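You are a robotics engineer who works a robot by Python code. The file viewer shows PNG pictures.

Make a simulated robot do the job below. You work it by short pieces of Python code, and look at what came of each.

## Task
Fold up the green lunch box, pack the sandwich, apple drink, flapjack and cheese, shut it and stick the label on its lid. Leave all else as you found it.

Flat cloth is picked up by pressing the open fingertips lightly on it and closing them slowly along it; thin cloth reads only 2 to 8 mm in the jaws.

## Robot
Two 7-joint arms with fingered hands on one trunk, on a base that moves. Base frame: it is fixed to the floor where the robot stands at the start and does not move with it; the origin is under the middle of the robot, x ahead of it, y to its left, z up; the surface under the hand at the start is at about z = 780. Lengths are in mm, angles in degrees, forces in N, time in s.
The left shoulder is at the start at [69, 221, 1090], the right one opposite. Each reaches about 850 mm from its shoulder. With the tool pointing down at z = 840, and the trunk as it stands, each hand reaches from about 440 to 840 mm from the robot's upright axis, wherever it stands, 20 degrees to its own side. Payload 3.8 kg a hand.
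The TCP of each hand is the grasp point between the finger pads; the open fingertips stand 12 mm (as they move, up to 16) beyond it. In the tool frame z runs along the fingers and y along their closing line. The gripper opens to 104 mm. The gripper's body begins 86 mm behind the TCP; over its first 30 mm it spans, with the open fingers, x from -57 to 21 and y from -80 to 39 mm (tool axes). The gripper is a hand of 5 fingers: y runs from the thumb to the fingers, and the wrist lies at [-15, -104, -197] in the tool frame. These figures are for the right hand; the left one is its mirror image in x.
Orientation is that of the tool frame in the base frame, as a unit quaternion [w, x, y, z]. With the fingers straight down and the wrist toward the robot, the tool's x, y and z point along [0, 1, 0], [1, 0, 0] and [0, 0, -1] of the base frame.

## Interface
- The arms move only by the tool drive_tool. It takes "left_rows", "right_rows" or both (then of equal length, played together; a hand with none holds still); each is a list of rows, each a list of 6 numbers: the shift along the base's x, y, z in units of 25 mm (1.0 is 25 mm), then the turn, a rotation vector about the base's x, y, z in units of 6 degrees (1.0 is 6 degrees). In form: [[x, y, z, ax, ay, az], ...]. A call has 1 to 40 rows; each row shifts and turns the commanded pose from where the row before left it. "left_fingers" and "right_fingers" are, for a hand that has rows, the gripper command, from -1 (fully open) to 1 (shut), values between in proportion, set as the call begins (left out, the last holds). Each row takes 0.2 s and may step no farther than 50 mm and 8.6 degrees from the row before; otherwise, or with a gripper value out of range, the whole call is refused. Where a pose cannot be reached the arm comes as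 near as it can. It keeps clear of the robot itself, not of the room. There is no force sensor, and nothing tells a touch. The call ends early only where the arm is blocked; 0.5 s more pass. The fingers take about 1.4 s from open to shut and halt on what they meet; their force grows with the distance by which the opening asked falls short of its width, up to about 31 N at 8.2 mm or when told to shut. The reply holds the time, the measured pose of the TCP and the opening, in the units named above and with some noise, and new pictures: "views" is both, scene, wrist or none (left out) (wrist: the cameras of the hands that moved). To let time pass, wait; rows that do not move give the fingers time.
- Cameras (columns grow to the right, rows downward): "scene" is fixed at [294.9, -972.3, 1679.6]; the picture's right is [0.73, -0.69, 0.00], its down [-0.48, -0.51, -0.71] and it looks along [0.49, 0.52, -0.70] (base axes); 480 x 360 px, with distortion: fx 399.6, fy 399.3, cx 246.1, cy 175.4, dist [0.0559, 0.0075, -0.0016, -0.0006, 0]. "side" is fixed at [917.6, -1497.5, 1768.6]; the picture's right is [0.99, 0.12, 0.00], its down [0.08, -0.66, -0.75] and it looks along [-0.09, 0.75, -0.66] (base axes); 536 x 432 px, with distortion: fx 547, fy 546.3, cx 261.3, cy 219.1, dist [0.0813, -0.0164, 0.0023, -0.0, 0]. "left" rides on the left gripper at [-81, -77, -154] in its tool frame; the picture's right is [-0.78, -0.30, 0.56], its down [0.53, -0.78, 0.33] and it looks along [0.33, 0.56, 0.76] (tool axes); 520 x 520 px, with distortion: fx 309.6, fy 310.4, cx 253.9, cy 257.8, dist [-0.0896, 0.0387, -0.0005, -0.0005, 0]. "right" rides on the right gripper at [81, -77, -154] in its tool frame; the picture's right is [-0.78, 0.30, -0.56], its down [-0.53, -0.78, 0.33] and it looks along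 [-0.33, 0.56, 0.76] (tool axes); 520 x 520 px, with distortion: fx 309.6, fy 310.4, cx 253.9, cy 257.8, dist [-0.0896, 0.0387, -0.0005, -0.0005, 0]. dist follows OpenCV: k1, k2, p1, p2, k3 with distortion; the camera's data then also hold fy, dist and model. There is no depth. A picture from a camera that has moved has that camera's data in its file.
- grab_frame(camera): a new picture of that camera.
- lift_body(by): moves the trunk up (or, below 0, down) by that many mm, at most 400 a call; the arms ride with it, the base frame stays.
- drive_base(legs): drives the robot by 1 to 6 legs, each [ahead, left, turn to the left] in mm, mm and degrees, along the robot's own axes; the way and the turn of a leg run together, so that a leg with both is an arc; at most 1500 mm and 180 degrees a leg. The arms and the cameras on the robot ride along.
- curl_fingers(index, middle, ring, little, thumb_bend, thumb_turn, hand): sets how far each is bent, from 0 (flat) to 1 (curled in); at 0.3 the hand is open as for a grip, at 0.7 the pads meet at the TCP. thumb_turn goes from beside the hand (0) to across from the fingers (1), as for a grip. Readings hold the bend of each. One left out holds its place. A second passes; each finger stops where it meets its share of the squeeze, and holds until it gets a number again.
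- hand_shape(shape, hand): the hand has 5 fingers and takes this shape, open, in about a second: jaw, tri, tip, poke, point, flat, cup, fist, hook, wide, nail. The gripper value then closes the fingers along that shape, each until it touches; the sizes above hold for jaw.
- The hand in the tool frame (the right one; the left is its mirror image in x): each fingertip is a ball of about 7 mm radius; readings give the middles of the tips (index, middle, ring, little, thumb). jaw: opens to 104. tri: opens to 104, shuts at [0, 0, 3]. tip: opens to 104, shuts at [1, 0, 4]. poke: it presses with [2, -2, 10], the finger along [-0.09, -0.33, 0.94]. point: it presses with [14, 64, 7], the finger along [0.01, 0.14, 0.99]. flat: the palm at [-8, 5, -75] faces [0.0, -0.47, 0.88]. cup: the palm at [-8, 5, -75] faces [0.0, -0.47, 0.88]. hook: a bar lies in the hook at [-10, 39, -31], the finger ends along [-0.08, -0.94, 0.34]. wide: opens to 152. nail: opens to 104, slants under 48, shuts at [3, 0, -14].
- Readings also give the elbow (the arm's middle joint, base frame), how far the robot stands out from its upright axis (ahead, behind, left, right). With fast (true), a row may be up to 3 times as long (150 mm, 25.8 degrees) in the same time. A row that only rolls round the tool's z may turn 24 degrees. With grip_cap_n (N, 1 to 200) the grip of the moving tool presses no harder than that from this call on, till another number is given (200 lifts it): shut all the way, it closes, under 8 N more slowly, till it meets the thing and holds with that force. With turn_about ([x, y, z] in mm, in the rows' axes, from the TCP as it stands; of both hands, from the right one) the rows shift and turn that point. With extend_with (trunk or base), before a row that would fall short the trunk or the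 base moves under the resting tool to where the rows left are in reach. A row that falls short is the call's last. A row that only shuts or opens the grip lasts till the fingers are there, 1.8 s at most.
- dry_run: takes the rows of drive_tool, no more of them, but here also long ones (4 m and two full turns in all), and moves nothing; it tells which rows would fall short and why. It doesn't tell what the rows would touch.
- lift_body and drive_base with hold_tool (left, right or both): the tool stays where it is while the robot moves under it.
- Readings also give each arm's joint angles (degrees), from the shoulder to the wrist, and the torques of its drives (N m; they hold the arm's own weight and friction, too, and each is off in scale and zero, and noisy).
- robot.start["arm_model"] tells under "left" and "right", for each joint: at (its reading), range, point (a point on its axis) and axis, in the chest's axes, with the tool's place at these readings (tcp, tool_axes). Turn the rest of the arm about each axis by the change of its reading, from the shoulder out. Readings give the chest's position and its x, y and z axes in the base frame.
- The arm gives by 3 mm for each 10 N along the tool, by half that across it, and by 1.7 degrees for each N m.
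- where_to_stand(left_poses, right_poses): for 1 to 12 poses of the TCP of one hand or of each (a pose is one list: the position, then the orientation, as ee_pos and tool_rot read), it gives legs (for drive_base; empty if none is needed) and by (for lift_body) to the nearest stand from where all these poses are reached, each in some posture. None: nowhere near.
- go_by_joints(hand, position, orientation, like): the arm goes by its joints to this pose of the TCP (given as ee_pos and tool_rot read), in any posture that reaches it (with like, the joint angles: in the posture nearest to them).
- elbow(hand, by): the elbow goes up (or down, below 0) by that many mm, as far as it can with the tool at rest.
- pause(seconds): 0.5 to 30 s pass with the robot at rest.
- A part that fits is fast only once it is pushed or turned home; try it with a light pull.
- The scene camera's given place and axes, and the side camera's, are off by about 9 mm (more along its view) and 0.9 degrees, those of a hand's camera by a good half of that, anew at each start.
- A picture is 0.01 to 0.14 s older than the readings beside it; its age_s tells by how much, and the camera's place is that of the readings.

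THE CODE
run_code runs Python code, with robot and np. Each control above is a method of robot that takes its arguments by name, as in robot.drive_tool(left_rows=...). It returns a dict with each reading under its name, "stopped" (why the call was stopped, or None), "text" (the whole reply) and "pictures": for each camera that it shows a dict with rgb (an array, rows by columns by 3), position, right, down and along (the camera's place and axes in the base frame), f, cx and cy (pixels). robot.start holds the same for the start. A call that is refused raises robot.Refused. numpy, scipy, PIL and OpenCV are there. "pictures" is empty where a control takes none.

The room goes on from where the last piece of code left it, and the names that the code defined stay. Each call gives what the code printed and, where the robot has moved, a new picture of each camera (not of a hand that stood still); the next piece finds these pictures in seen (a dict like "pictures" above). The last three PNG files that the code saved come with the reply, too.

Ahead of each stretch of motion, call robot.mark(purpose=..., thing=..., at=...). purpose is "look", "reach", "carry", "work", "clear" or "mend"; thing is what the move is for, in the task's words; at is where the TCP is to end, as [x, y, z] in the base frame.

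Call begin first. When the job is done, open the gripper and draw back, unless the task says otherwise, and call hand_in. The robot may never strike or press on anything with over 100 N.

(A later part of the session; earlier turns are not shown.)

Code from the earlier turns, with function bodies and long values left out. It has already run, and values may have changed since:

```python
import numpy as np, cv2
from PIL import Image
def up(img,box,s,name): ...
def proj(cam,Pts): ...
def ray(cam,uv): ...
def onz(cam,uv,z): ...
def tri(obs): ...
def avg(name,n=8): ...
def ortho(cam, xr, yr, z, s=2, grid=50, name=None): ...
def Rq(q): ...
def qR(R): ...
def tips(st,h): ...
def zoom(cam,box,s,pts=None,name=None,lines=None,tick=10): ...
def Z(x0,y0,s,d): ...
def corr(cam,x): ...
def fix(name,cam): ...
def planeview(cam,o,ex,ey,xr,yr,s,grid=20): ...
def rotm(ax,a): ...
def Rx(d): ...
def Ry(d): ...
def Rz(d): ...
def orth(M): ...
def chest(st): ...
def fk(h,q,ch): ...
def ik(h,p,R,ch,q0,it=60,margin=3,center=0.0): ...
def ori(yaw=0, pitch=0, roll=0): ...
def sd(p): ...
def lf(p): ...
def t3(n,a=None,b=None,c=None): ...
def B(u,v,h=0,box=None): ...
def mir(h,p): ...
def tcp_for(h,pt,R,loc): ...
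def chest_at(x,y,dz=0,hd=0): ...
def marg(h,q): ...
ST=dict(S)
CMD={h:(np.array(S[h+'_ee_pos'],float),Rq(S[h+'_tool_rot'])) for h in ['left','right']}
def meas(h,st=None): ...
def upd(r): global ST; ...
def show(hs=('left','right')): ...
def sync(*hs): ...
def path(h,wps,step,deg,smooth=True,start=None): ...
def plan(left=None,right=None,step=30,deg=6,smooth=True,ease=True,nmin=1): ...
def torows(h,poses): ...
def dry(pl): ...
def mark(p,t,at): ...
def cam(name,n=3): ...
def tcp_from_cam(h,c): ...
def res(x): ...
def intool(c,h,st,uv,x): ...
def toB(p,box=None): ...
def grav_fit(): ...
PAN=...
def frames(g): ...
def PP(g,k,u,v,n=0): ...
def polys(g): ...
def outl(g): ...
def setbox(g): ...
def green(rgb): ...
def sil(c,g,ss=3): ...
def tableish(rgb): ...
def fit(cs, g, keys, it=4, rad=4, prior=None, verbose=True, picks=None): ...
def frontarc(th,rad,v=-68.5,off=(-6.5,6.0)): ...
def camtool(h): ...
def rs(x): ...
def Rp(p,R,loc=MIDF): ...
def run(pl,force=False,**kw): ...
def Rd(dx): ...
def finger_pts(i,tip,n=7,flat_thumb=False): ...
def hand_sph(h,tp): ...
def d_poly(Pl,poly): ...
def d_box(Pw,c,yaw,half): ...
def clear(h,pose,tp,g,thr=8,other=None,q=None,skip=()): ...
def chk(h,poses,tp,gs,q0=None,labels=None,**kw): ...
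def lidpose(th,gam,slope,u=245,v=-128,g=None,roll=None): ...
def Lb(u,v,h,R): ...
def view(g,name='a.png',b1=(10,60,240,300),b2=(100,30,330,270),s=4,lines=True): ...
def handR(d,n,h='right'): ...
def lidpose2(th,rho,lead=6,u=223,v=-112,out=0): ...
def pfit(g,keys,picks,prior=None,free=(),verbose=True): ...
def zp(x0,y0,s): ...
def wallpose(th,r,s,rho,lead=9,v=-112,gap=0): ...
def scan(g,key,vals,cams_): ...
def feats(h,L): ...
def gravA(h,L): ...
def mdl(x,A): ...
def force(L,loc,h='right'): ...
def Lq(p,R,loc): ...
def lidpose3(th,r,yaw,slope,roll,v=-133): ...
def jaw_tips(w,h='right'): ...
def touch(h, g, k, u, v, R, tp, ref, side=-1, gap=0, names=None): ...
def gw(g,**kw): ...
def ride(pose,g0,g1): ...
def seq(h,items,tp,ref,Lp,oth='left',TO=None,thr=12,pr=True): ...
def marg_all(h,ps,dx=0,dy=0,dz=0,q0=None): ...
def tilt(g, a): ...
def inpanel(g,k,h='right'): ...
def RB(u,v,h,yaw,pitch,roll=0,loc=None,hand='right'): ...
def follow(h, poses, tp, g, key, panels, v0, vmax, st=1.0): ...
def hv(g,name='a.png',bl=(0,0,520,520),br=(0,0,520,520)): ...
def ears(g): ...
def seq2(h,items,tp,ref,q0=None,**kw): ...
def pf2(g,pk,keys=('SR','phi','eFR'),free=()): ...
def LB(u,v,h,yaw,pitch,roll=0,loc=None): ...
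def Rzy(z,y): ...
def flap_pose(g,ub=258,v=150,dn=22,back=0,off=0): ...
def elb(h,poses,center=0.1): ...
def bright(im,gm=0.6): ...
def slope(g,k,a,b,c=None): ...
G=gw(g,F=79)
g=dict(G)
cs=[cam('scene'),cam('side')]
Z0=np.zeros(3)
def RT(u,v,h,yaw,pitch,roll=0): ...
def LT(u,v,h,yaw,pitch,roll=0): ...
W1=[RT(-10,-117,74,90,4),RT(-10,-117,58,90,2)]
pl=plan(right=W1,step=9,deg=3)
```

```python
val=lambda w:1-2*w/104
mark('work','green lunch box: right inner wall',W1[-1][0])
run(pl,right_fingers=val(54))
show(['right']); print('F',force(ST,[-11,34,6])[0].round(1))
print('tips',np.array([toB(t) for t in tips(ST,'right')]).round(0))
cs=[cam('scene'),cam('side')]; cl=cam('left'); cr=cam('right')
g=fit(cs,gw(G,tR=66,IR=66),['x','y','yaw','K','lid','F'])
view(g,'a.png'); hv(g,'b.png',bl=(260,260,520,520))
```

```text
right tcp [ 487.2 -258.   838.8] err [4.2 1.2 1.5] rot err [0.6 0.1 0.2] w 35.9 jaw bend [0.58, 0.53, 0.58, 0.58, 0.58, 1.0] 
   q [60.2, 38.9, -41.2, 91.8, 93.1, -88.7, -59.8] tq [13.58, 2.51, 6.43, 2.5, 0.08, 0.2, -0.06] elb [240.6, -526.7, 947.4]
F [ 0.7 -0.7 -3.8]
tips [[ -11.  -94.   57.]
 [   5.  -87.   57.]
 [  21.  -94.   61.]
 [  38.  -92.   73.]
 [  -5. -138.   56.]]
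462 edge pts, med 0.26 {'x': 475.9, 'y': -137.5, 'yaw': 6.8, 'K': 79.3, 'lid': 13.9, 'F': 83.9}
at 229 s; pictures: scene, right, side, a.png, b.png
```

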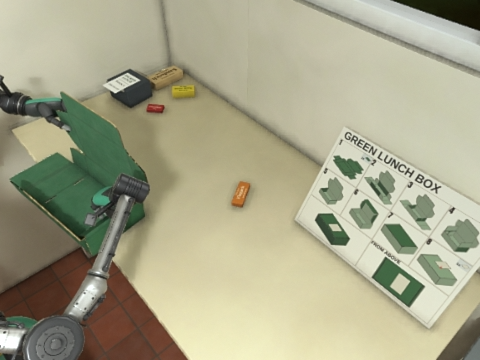

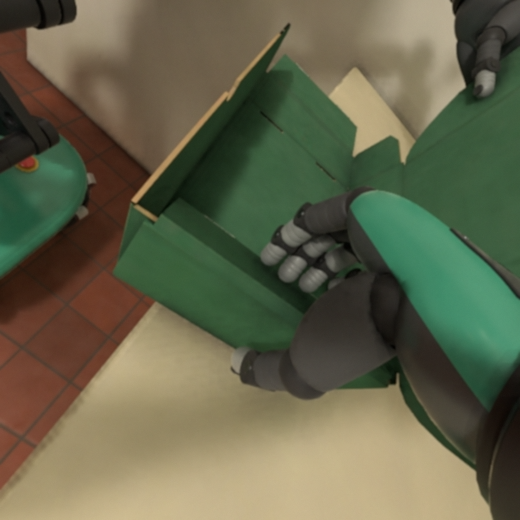

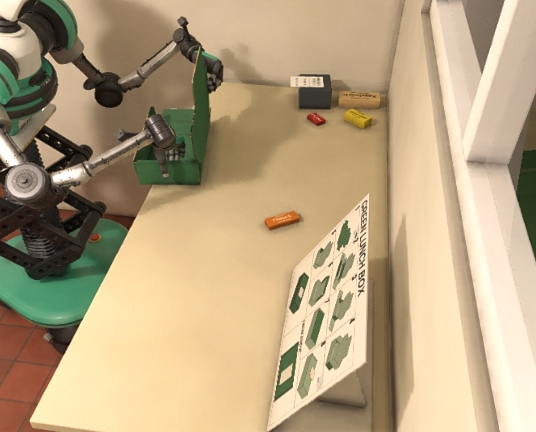

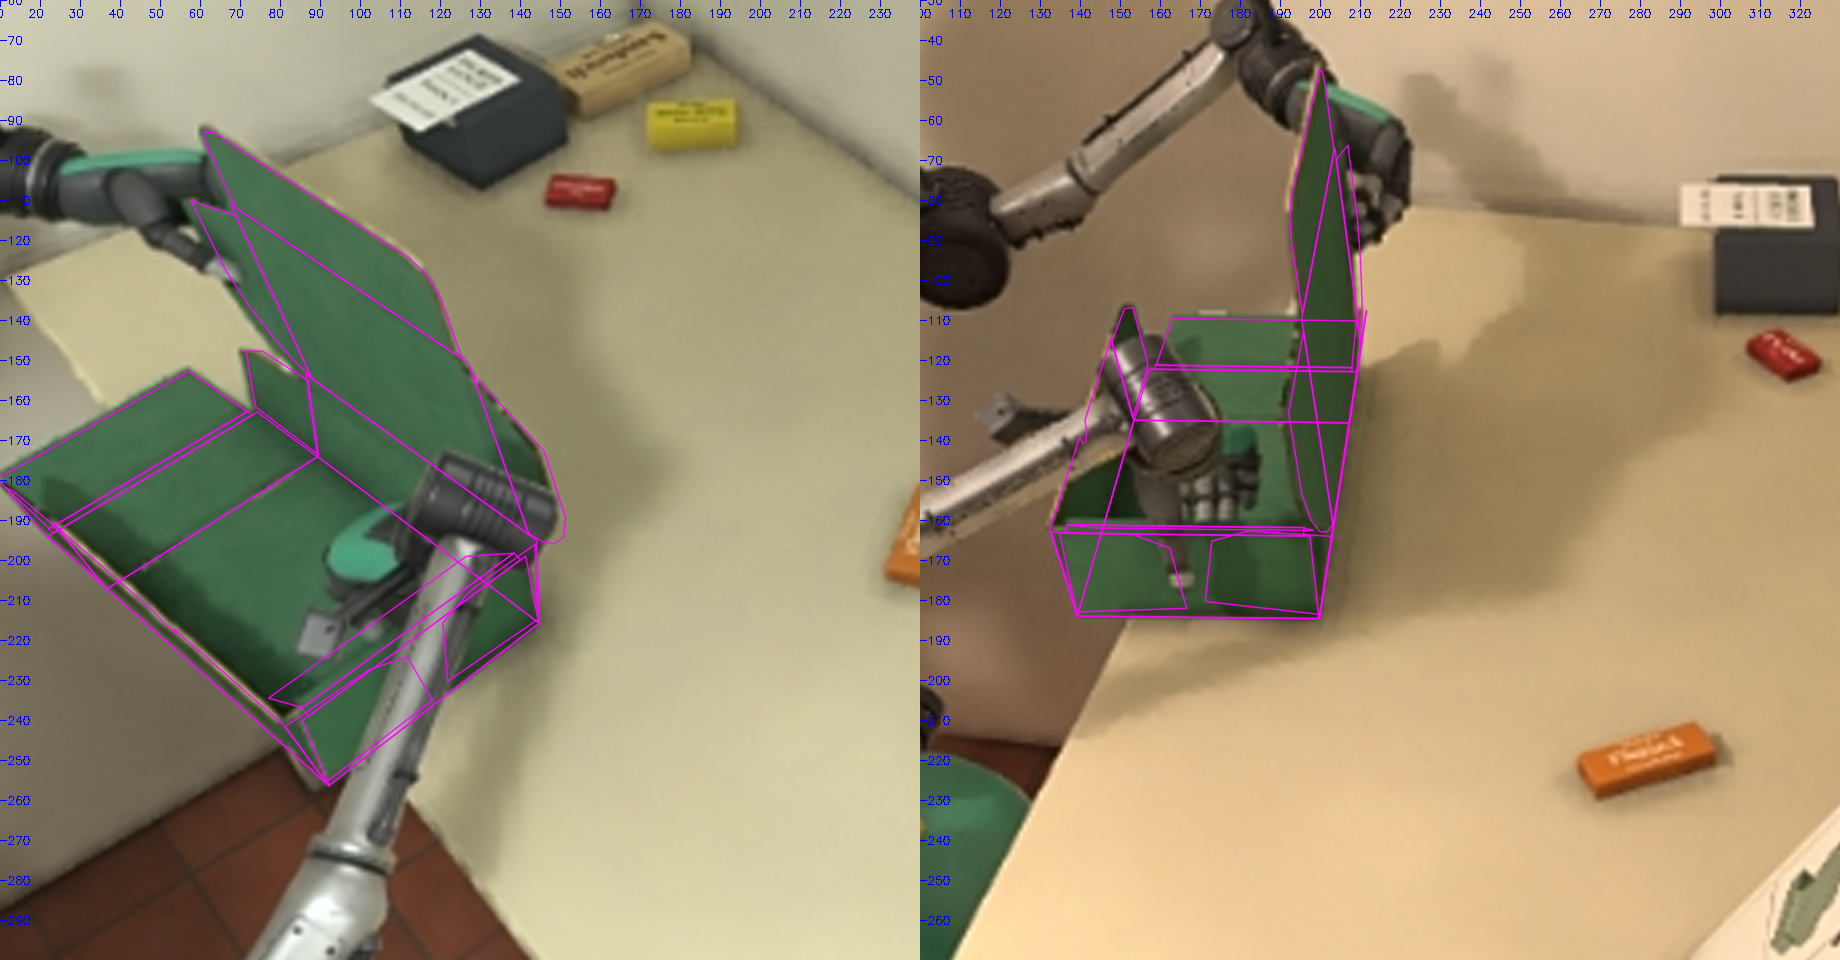

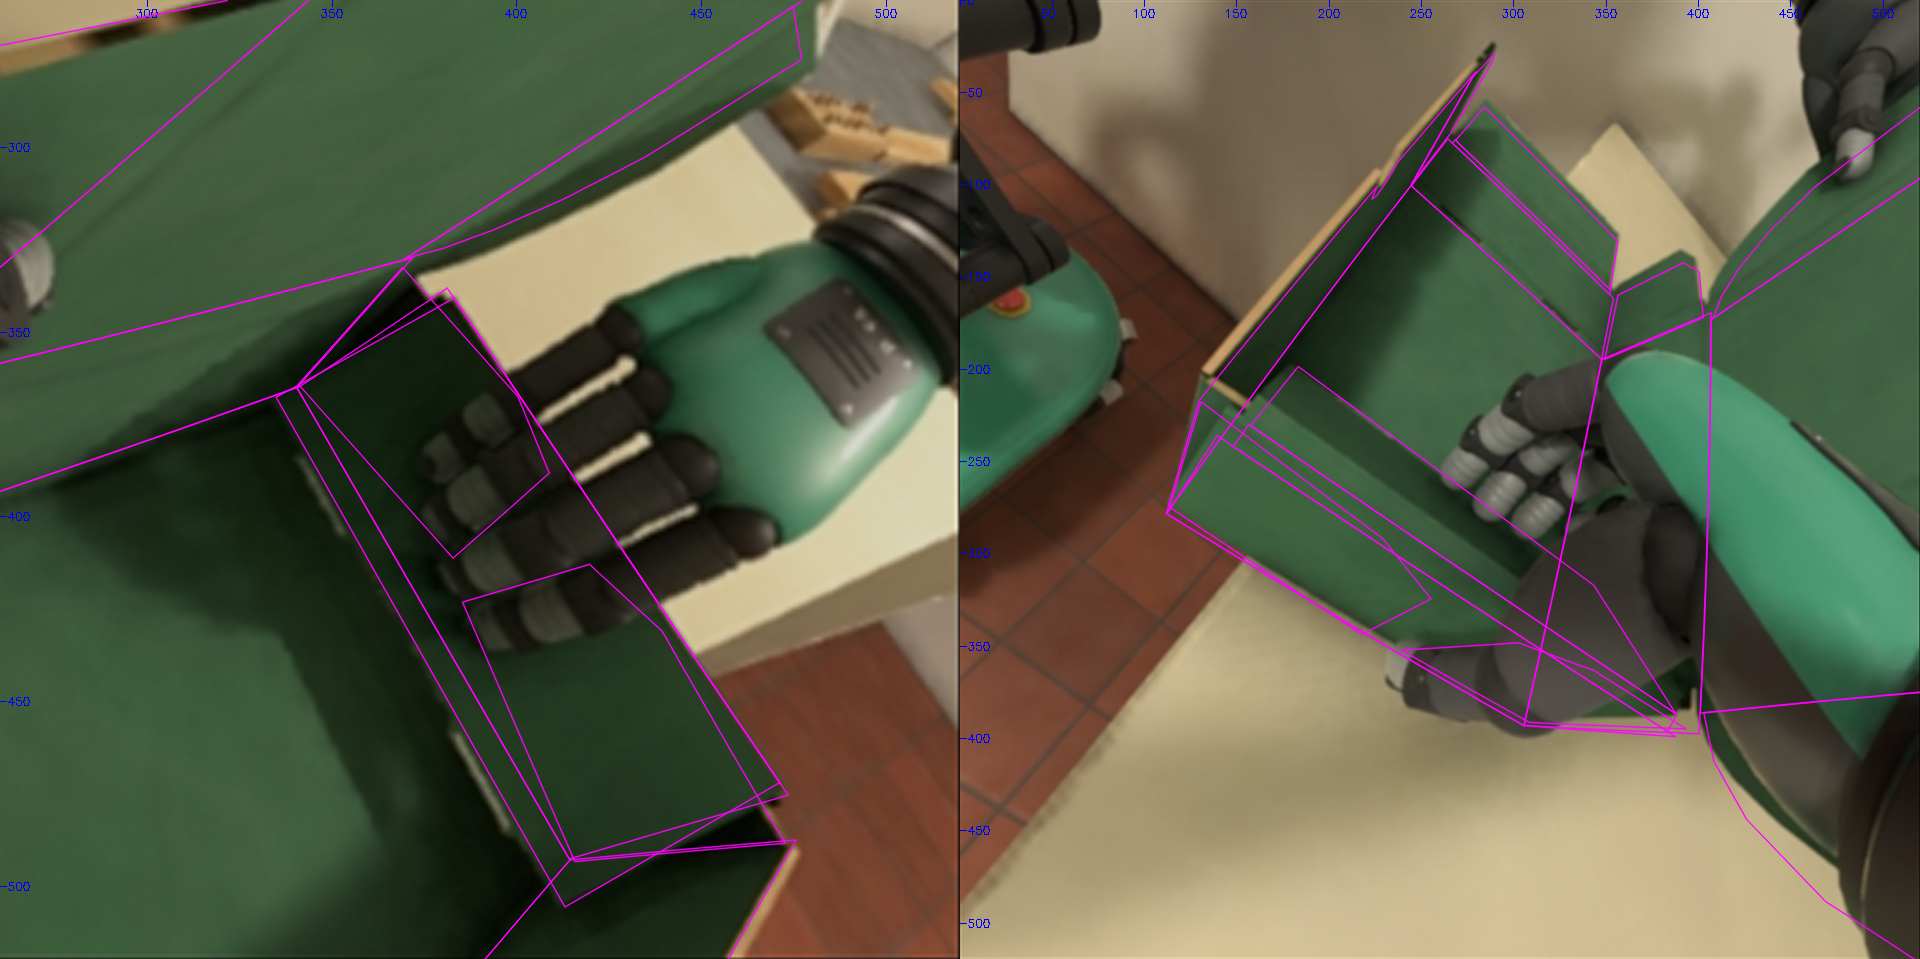

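```python
G=gw(g); setbox(G)
print('tcp',toB(meas('right')[0]).round(1),'tips',np.array([toB(t) for t in tips(ST,'right')]).round(0))
W2=[RT(-8,-127,34,90,0)]
chk('right',W2,jaw_tips(36),gw(G,tR=80,IR=80,SR=88),thr=14)
pl=plan(right=W2,step=10,deg=3); print(len(pl['right']))
mark('work','green lunch box: right inner wall',W2[-1][0])
run(pl)
show(['right']); print('F',force(ST,[-11,20,6])[0].round(1))
print('tips',np.array([toB(t) for t in tips(ST,'right')]).round(0))
cs=[cam('scene'),cam('side')]; cl=cam('left'); cr=cam('right')
g=fit(cs,gw(G,tR=80,IR=80),['x','y','yaw','K','lid','F'])
view(g,'a.png'); hv(g,'b.png',bl=(260,260,520,520))
```

```text
tcp [  -3.1 -120.9   59.5] tips [[ -10.  -98.   57.]
 [   7.  -91.   57.]
 [  23.  -97.   61.]
 [  40.  -95.   73.]
 [  -2. -142.   56.]]
0 ok m31(j6) eFR/th8:7 SR/th8:12 IR/idx8:-6
4
right tcp [ 484.8 -262.8  815.1] err [1.8 1.8 1.8] rot err [0.6 0.1 0.2] w 54.8 jaw bend [0.49, 0.49, 0.5, 0.49, 0.5, 1.0] 
   q [58.3, 39.4, -42.4, 92.1, 90.1, -86.4, -59.4] tq [11.8, 5.1, 5.97, 2.21, -0.51, -0.42, -0.09] elb [233.1, -521.3, 942.7]
F [ 0.3 -3.9 -5.8]
tips [[ -13.  -91.   32.]
 [   5.  -90.   32.]
 [  21.  -91.   37.]
 [  37.  -89.   48.]
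 [  -6. -160.   33.]]
490 edge pts, med 0.26 {'x': 476.2, 'y': -137.6, 'yaw': 6.8, 'K': 79.5, 'lid': 13.8, 'F': 83.8}
at 230 s; pictures: scene, right, side, a.png, b.png
```

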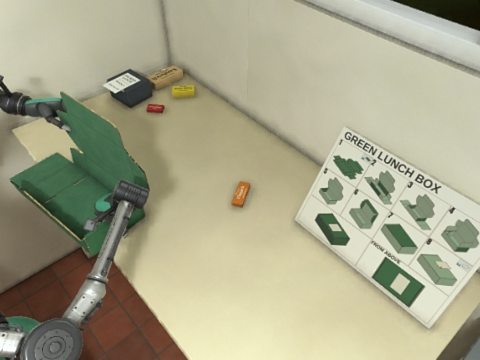

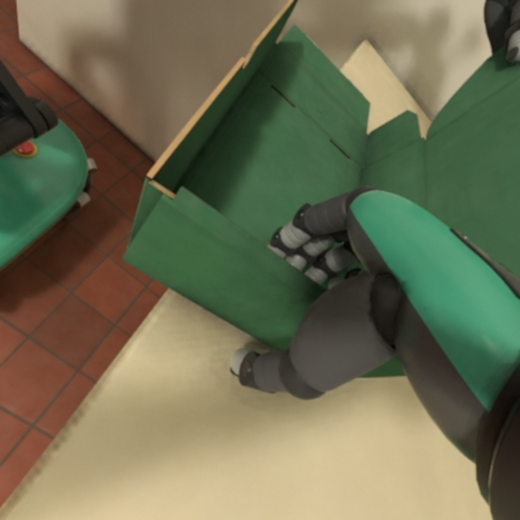

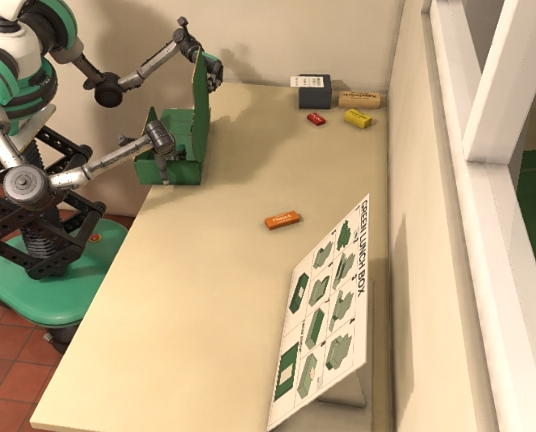

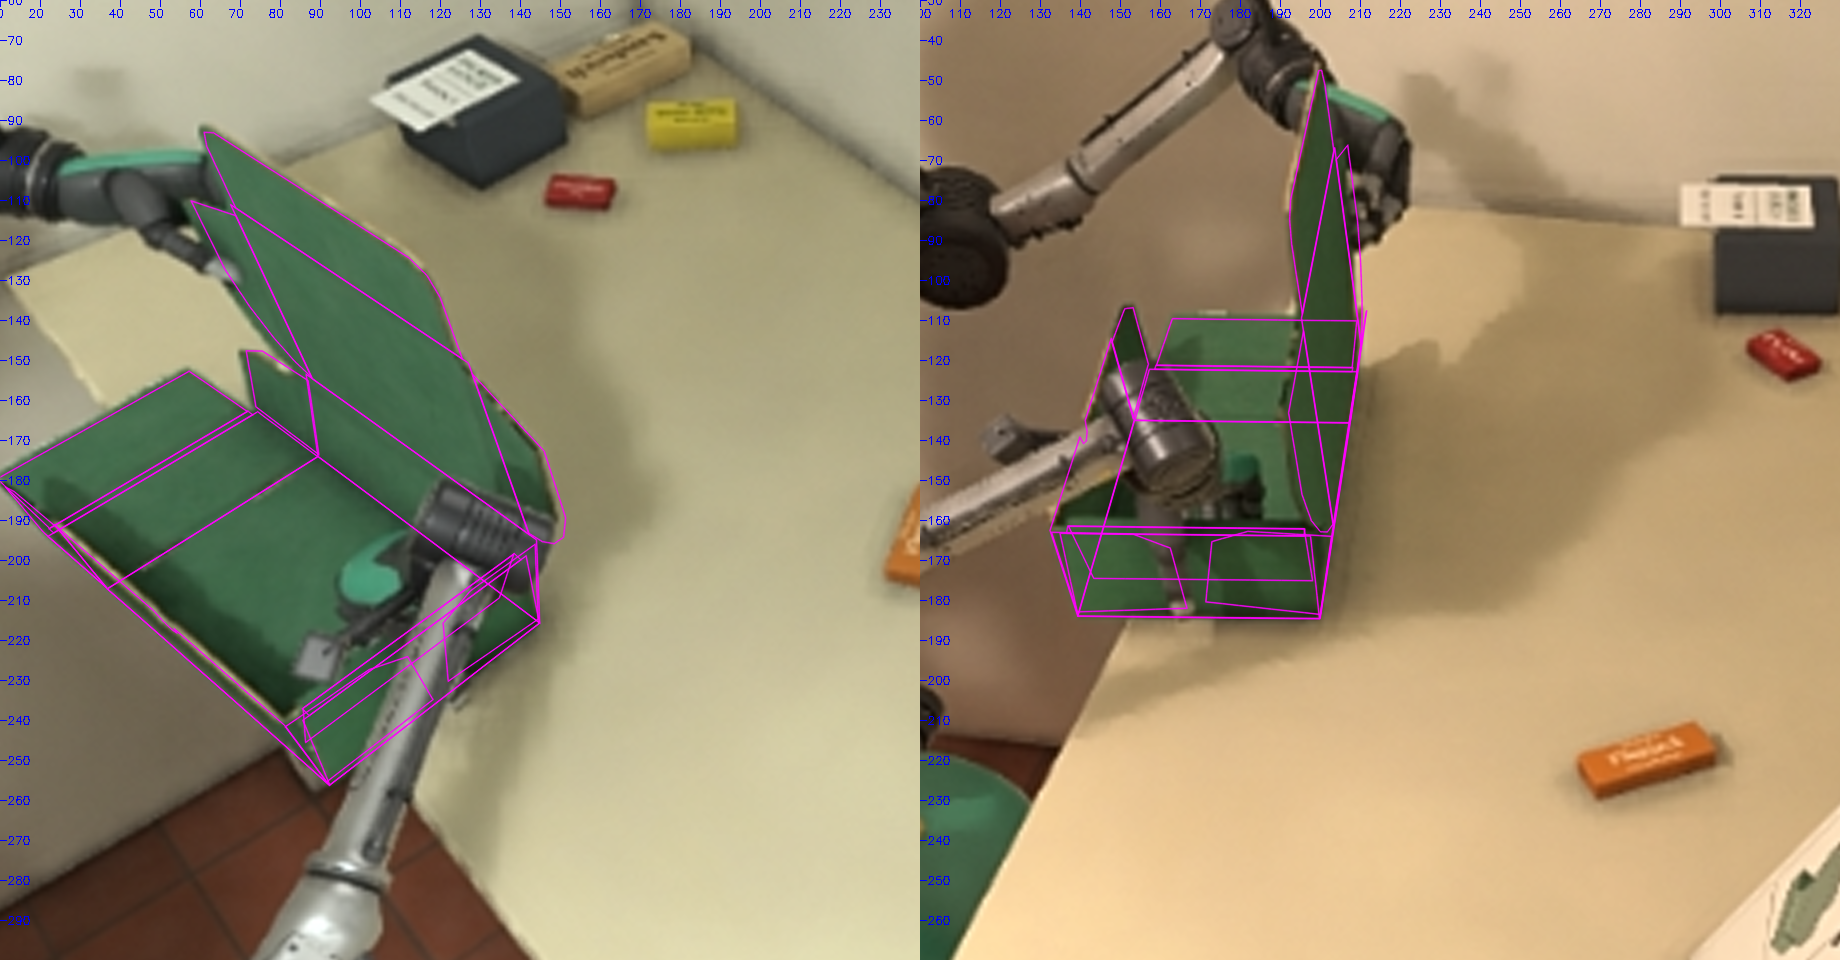

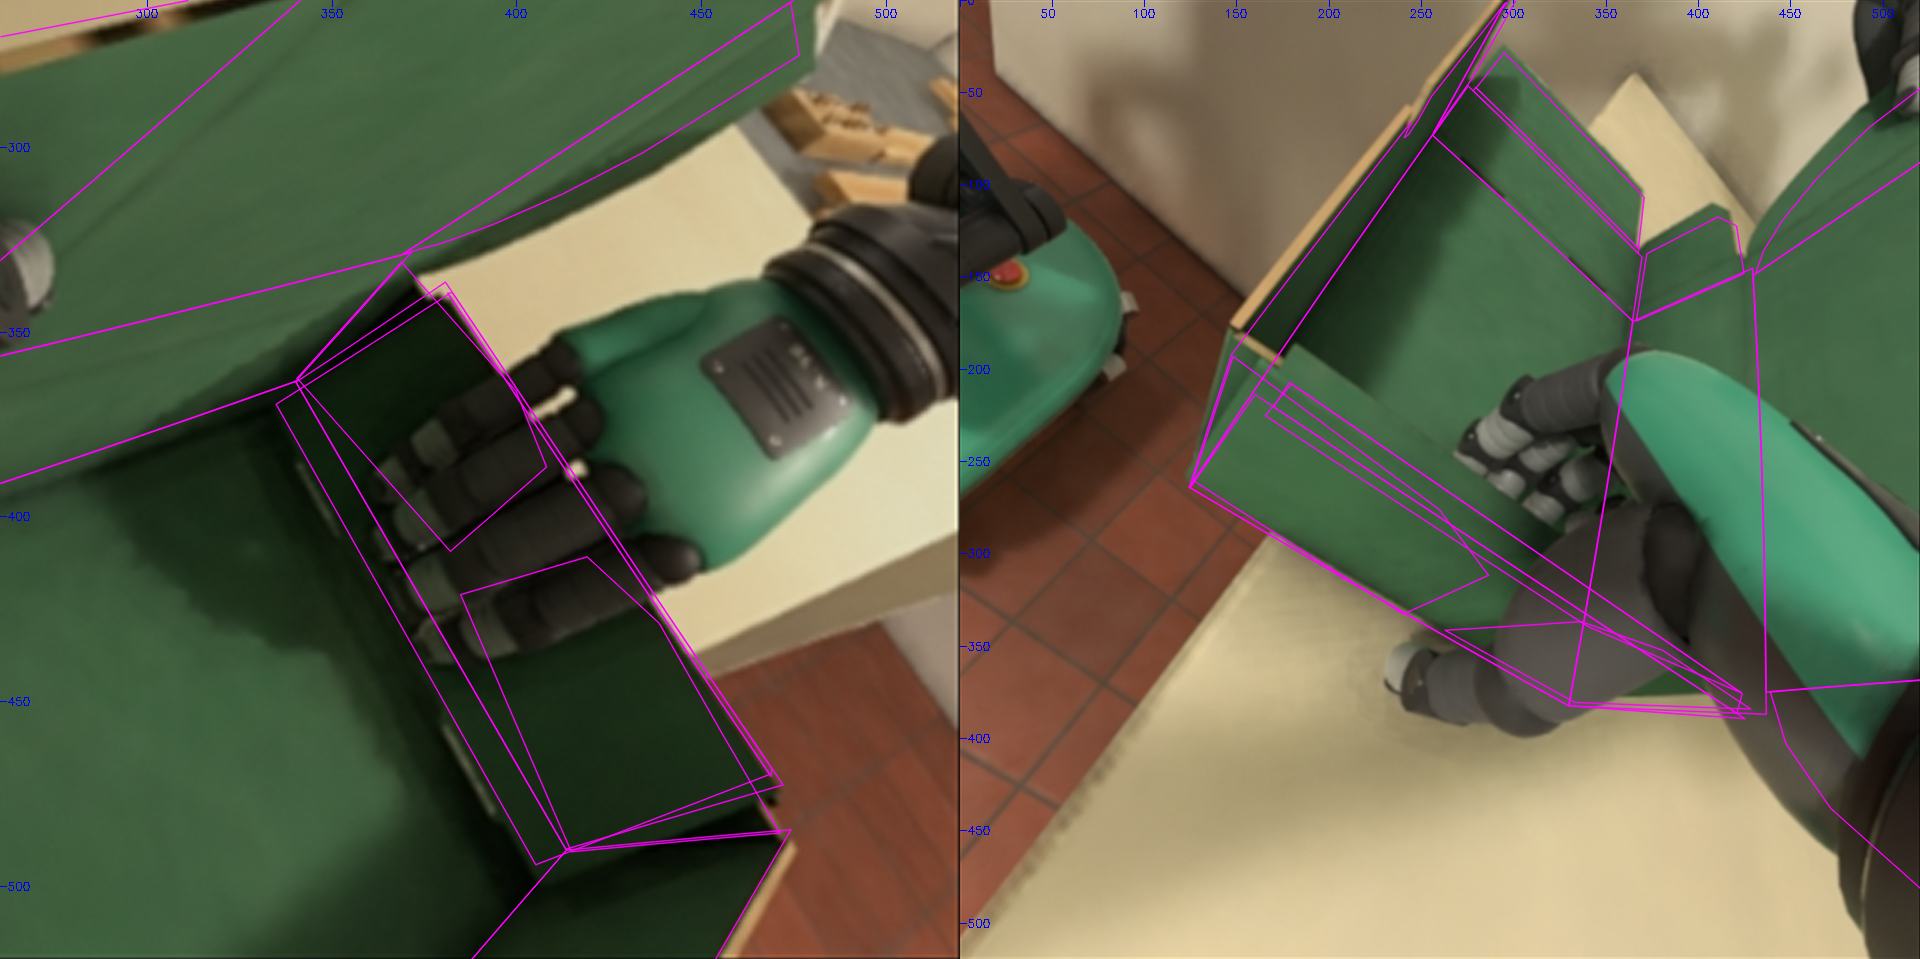

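```python
mark('work','green lunch box: right inner wall',CMD['right'][0])
r=upd(robot.drive_tool(right_rows=[[0,0,0,0,0,0]],right_fingers=1))
print(r['text'])
show(['right']); print('F',force(ST,[0,0,3])[0].round(1))
print('tips',np.array([toB(t) for t in tips(ST,'right')]).round(0))
cs=[cam('scene'),cam('side')]; cl=cam('left'); cr=cam('right')
g=fit(cs,gw(G,tR=90,IR=90,SR=90,eFR=90,eKR=90),['x','y','yaw','K','lid','F'])
view(g,'a.png'); hv(g,'b.png',bl=(260,260,520,520))
```

```text
clock: 233.0
left_ee_pos: [552.1, 23.9, 954.2]
left_tool_rot: [0.408, 0.589, 0.583, -0.383]
left_width: 1.0
left_shape: jaw
left_bend: [0.7, 0.71, 0.7, 0.72, 0.69, 1.0]
left_fingertips: [[-7.0, 4.9, 4.2], [10.8, 6.6, 3.0], [28.1, 3.5, 3.1], [42.3, 1.9, -11.9], [-1.3, -8.2, 1.9]]
left_joint angles: [31.4, 13.8, 11.9, 106.0, 68.4, -77.0, 30.7]
left_joint torques: [11.45, 3.4, 1.55, 5.46, 0.54, 0.51, -0.08]
left_elbow: [168.6, 159.8, 832.7]
right_ee_pos: [486.2, -264.7, 813.1]
right_tool_rot: [0.0, -0.062, 0.998, 0.003]
right_width: 41.5
right_shape: jaw
right_bend: [0.46, 0.47, 0.5, 0.51, 0.65, 1.0]
right_fingertips: [[6.0, 38.8, 4.7], [-10.9, 36.7, 3.4], [-27.1, 34.2, -0.6], [-43.1, 33.7, -12.5], [0.5, -13.2, 2.1]]
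right_joint angles: [58.2, 39.5, -42.4, 92.1, 89.9, -86.4, -59.6]
right_joint torques: [13.12, 3.25, 6.36, 2.72, 0.2, 0.05, 0.03]
right_elbow: [233.5, -525.3, 941.1]
right joints allow a turn about the tool's z of: [200.0, -130.0]
trunk travel left (down, up): [-174.0, 282.0]
robot x, y, heading: [-16.9, -134.6, -0.0]
stands out: [620.0, 356.0, 407.0, 472.0]
chest position: [8.6, -136.2, 1098.6]
chest axes: [[0.9784, -0.0018, -0.2067], [0.0018, 1.0, -0.0001], [0.2067, -0.0002, 0.9784]]
right tcp [ 486.2 -264.7  813.1] err [ 3.2 -0.1 -0.2] rot err [0.3 0.  0.3] w 41.5 jaw bend [0.46, 0.47, 0.5, 0.51, 0.65, 1.0] 
   q [58.2, 39.5, -42.4, 92.1, 89.9, -86.4, -59.6] tq [13.12, 3.25, 6.36, 2.72, 0.2, 0.05, 0.03] elb [233.5, -525.3, 941.1]
F [-0.5 -1.4 -3.5]
tips [[ -11.  -89.   29.]
 [   6.  -91.   31.]
 [  22.  -93.   35.]
 [  38.  -94.   47.]
 [  -5. -141.   32.]]
474 edge pts, med 0.26 {'x': 476.3, 'y': -136.7, 'yaw': 6.4, 'K': 79.0, 'lid': 14.5, 'F': 83.9}
at 233 s; pictures: scene, right, side, a.png, b.png
```

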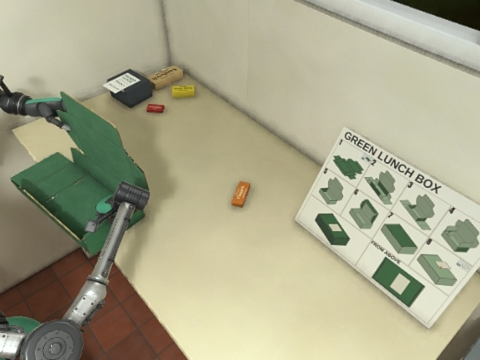

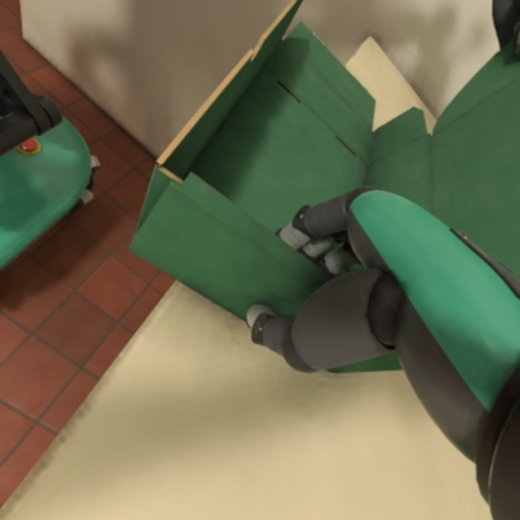

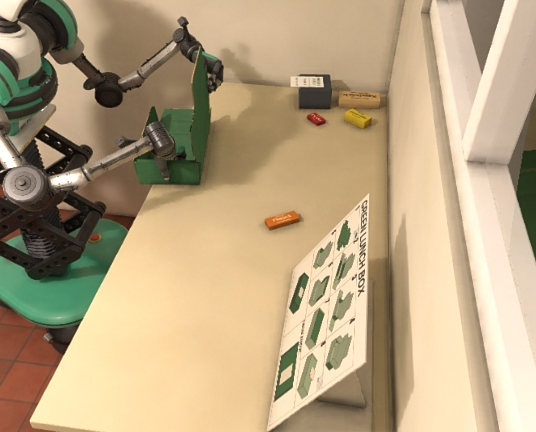

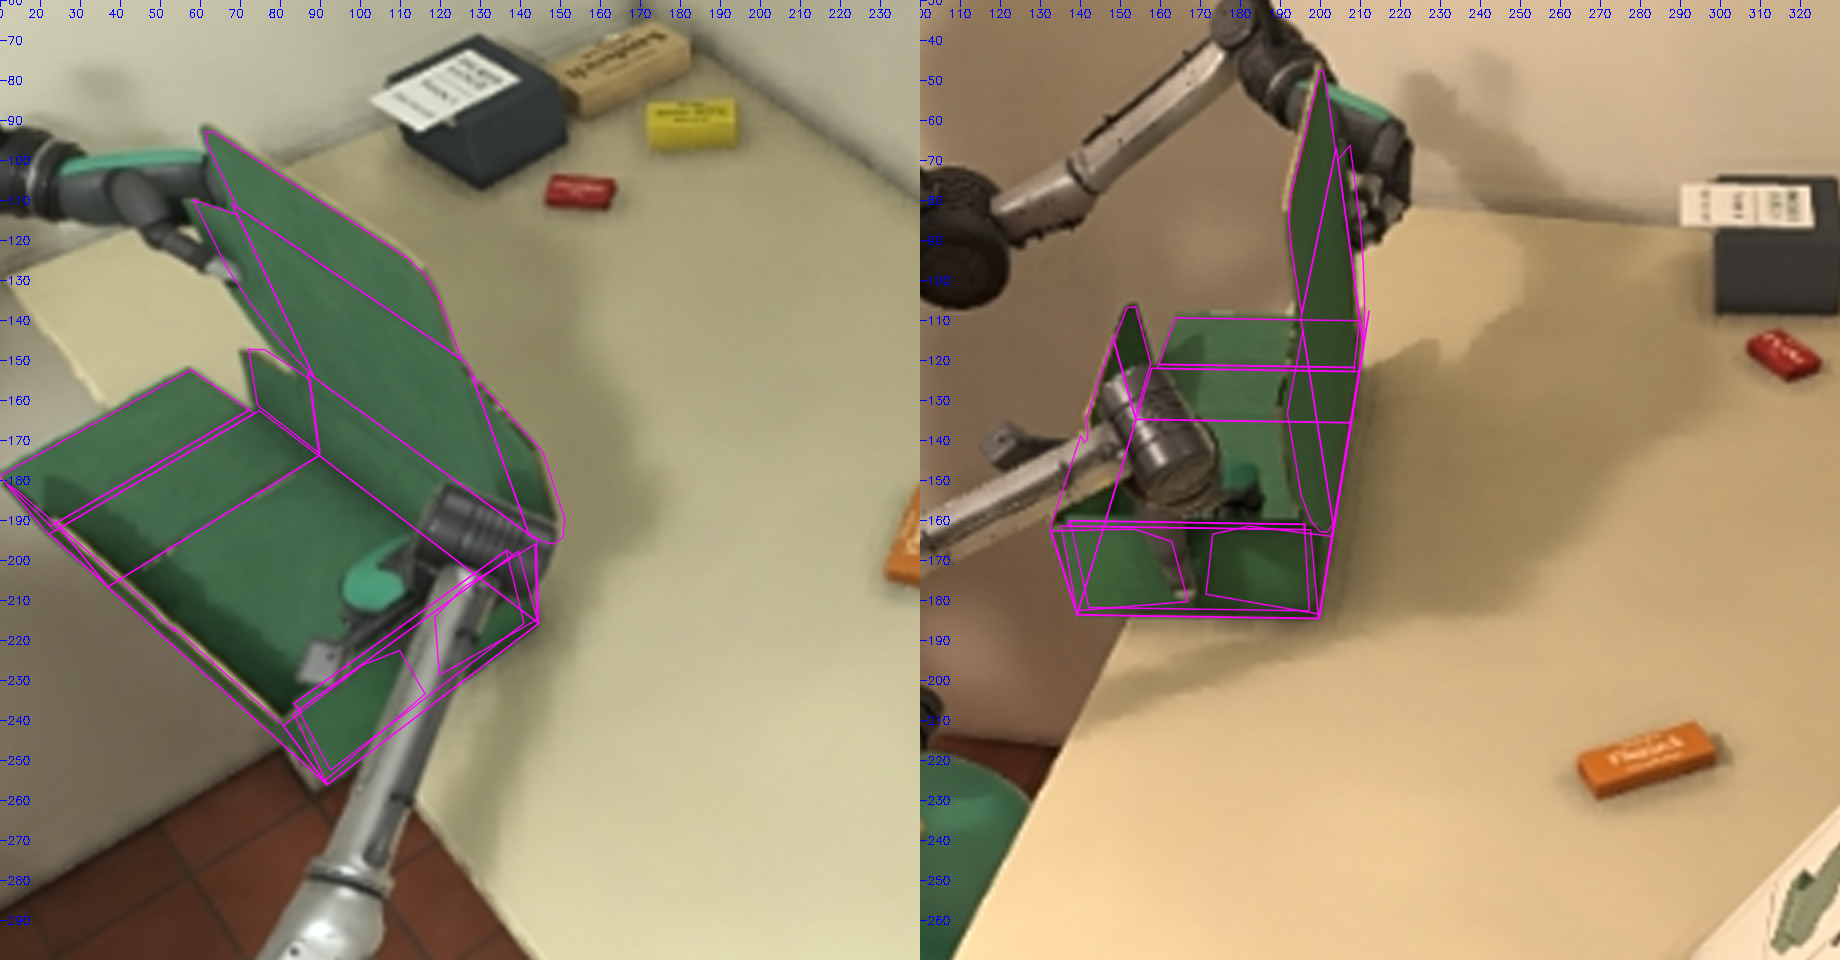

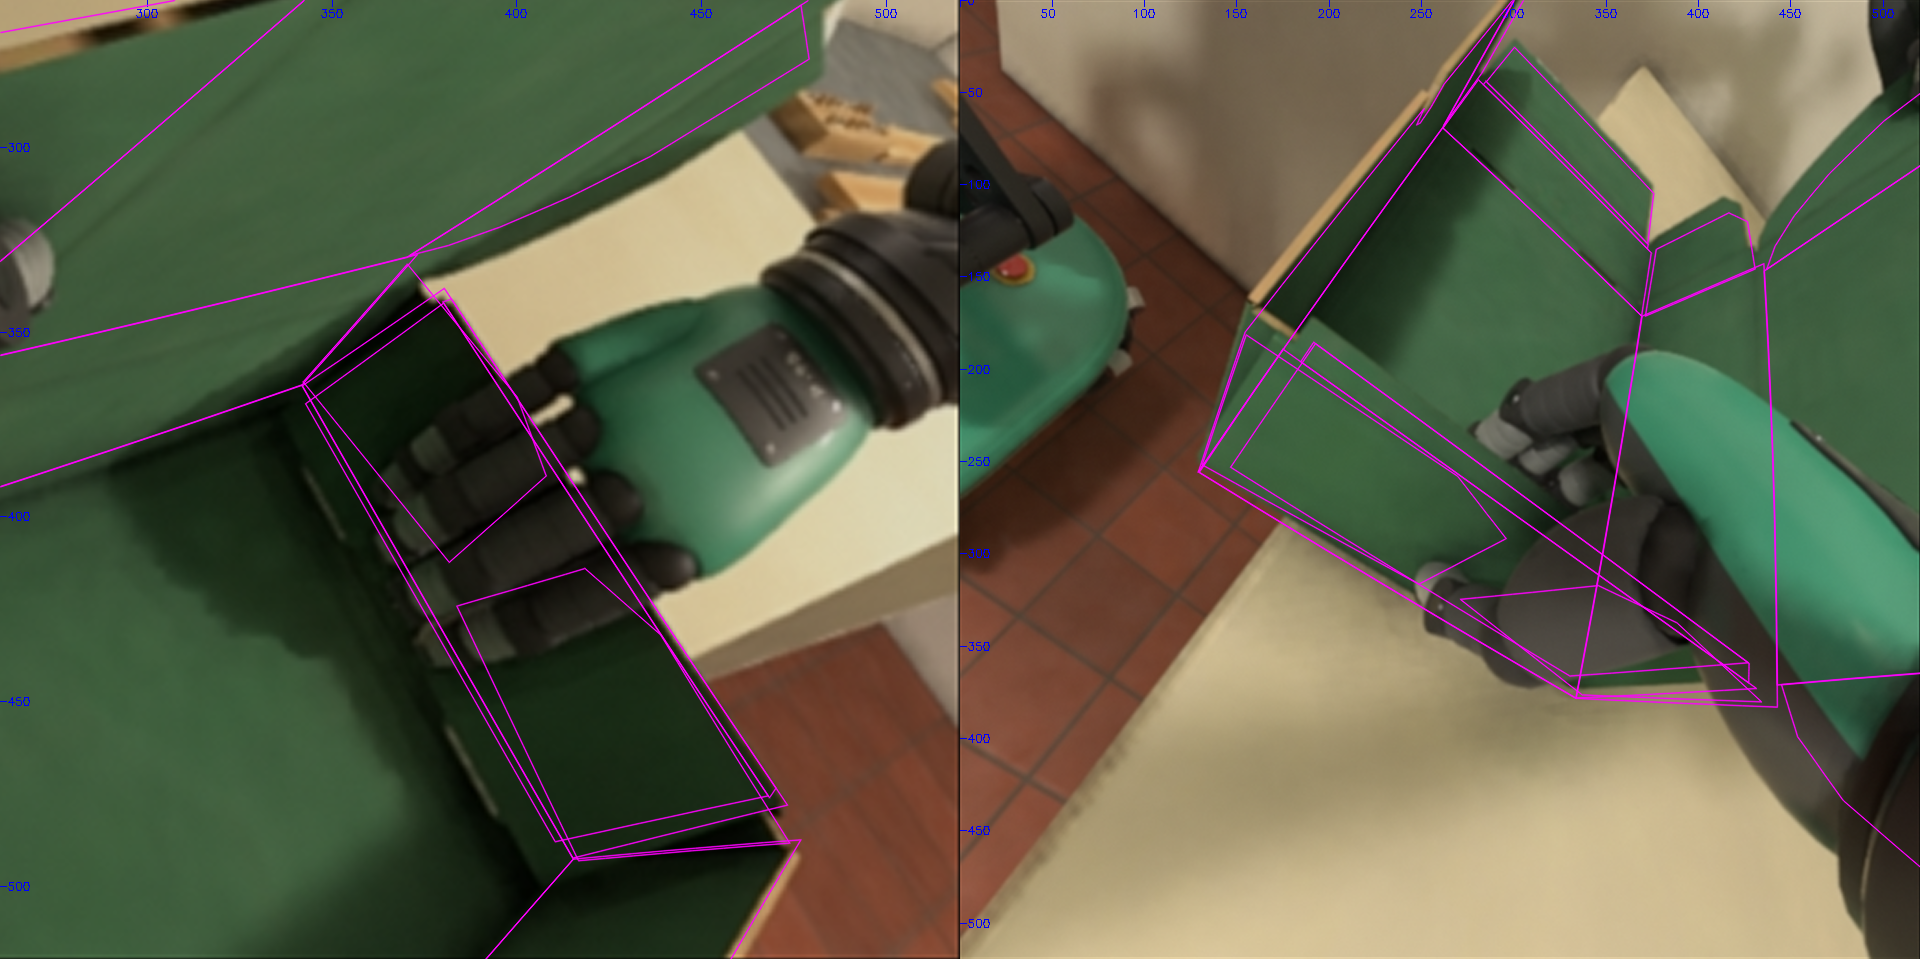

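```python
cl=cam('left',6); cr=cam('right',6)
cb=dict(cl); cb['rgb']=np.clip(255*(cl['rgb']/255.)**0.55*1.35,0,255).astype(np.uint8)
a=zoom(cb,(310,310,510,520),4.6,tick=20)
b=zoom(cr,(100,130,310,340),4.6,tick=20)
Image.fromarray(np.hstack([a[:960],b[:960]])).save('a.png')
view(g,'b.png',b1=(60,170,170,270),b2=(120,120,230,220),s=9,lines=False)
```

```text
at 233 s; pictures: a.png, b.png
```

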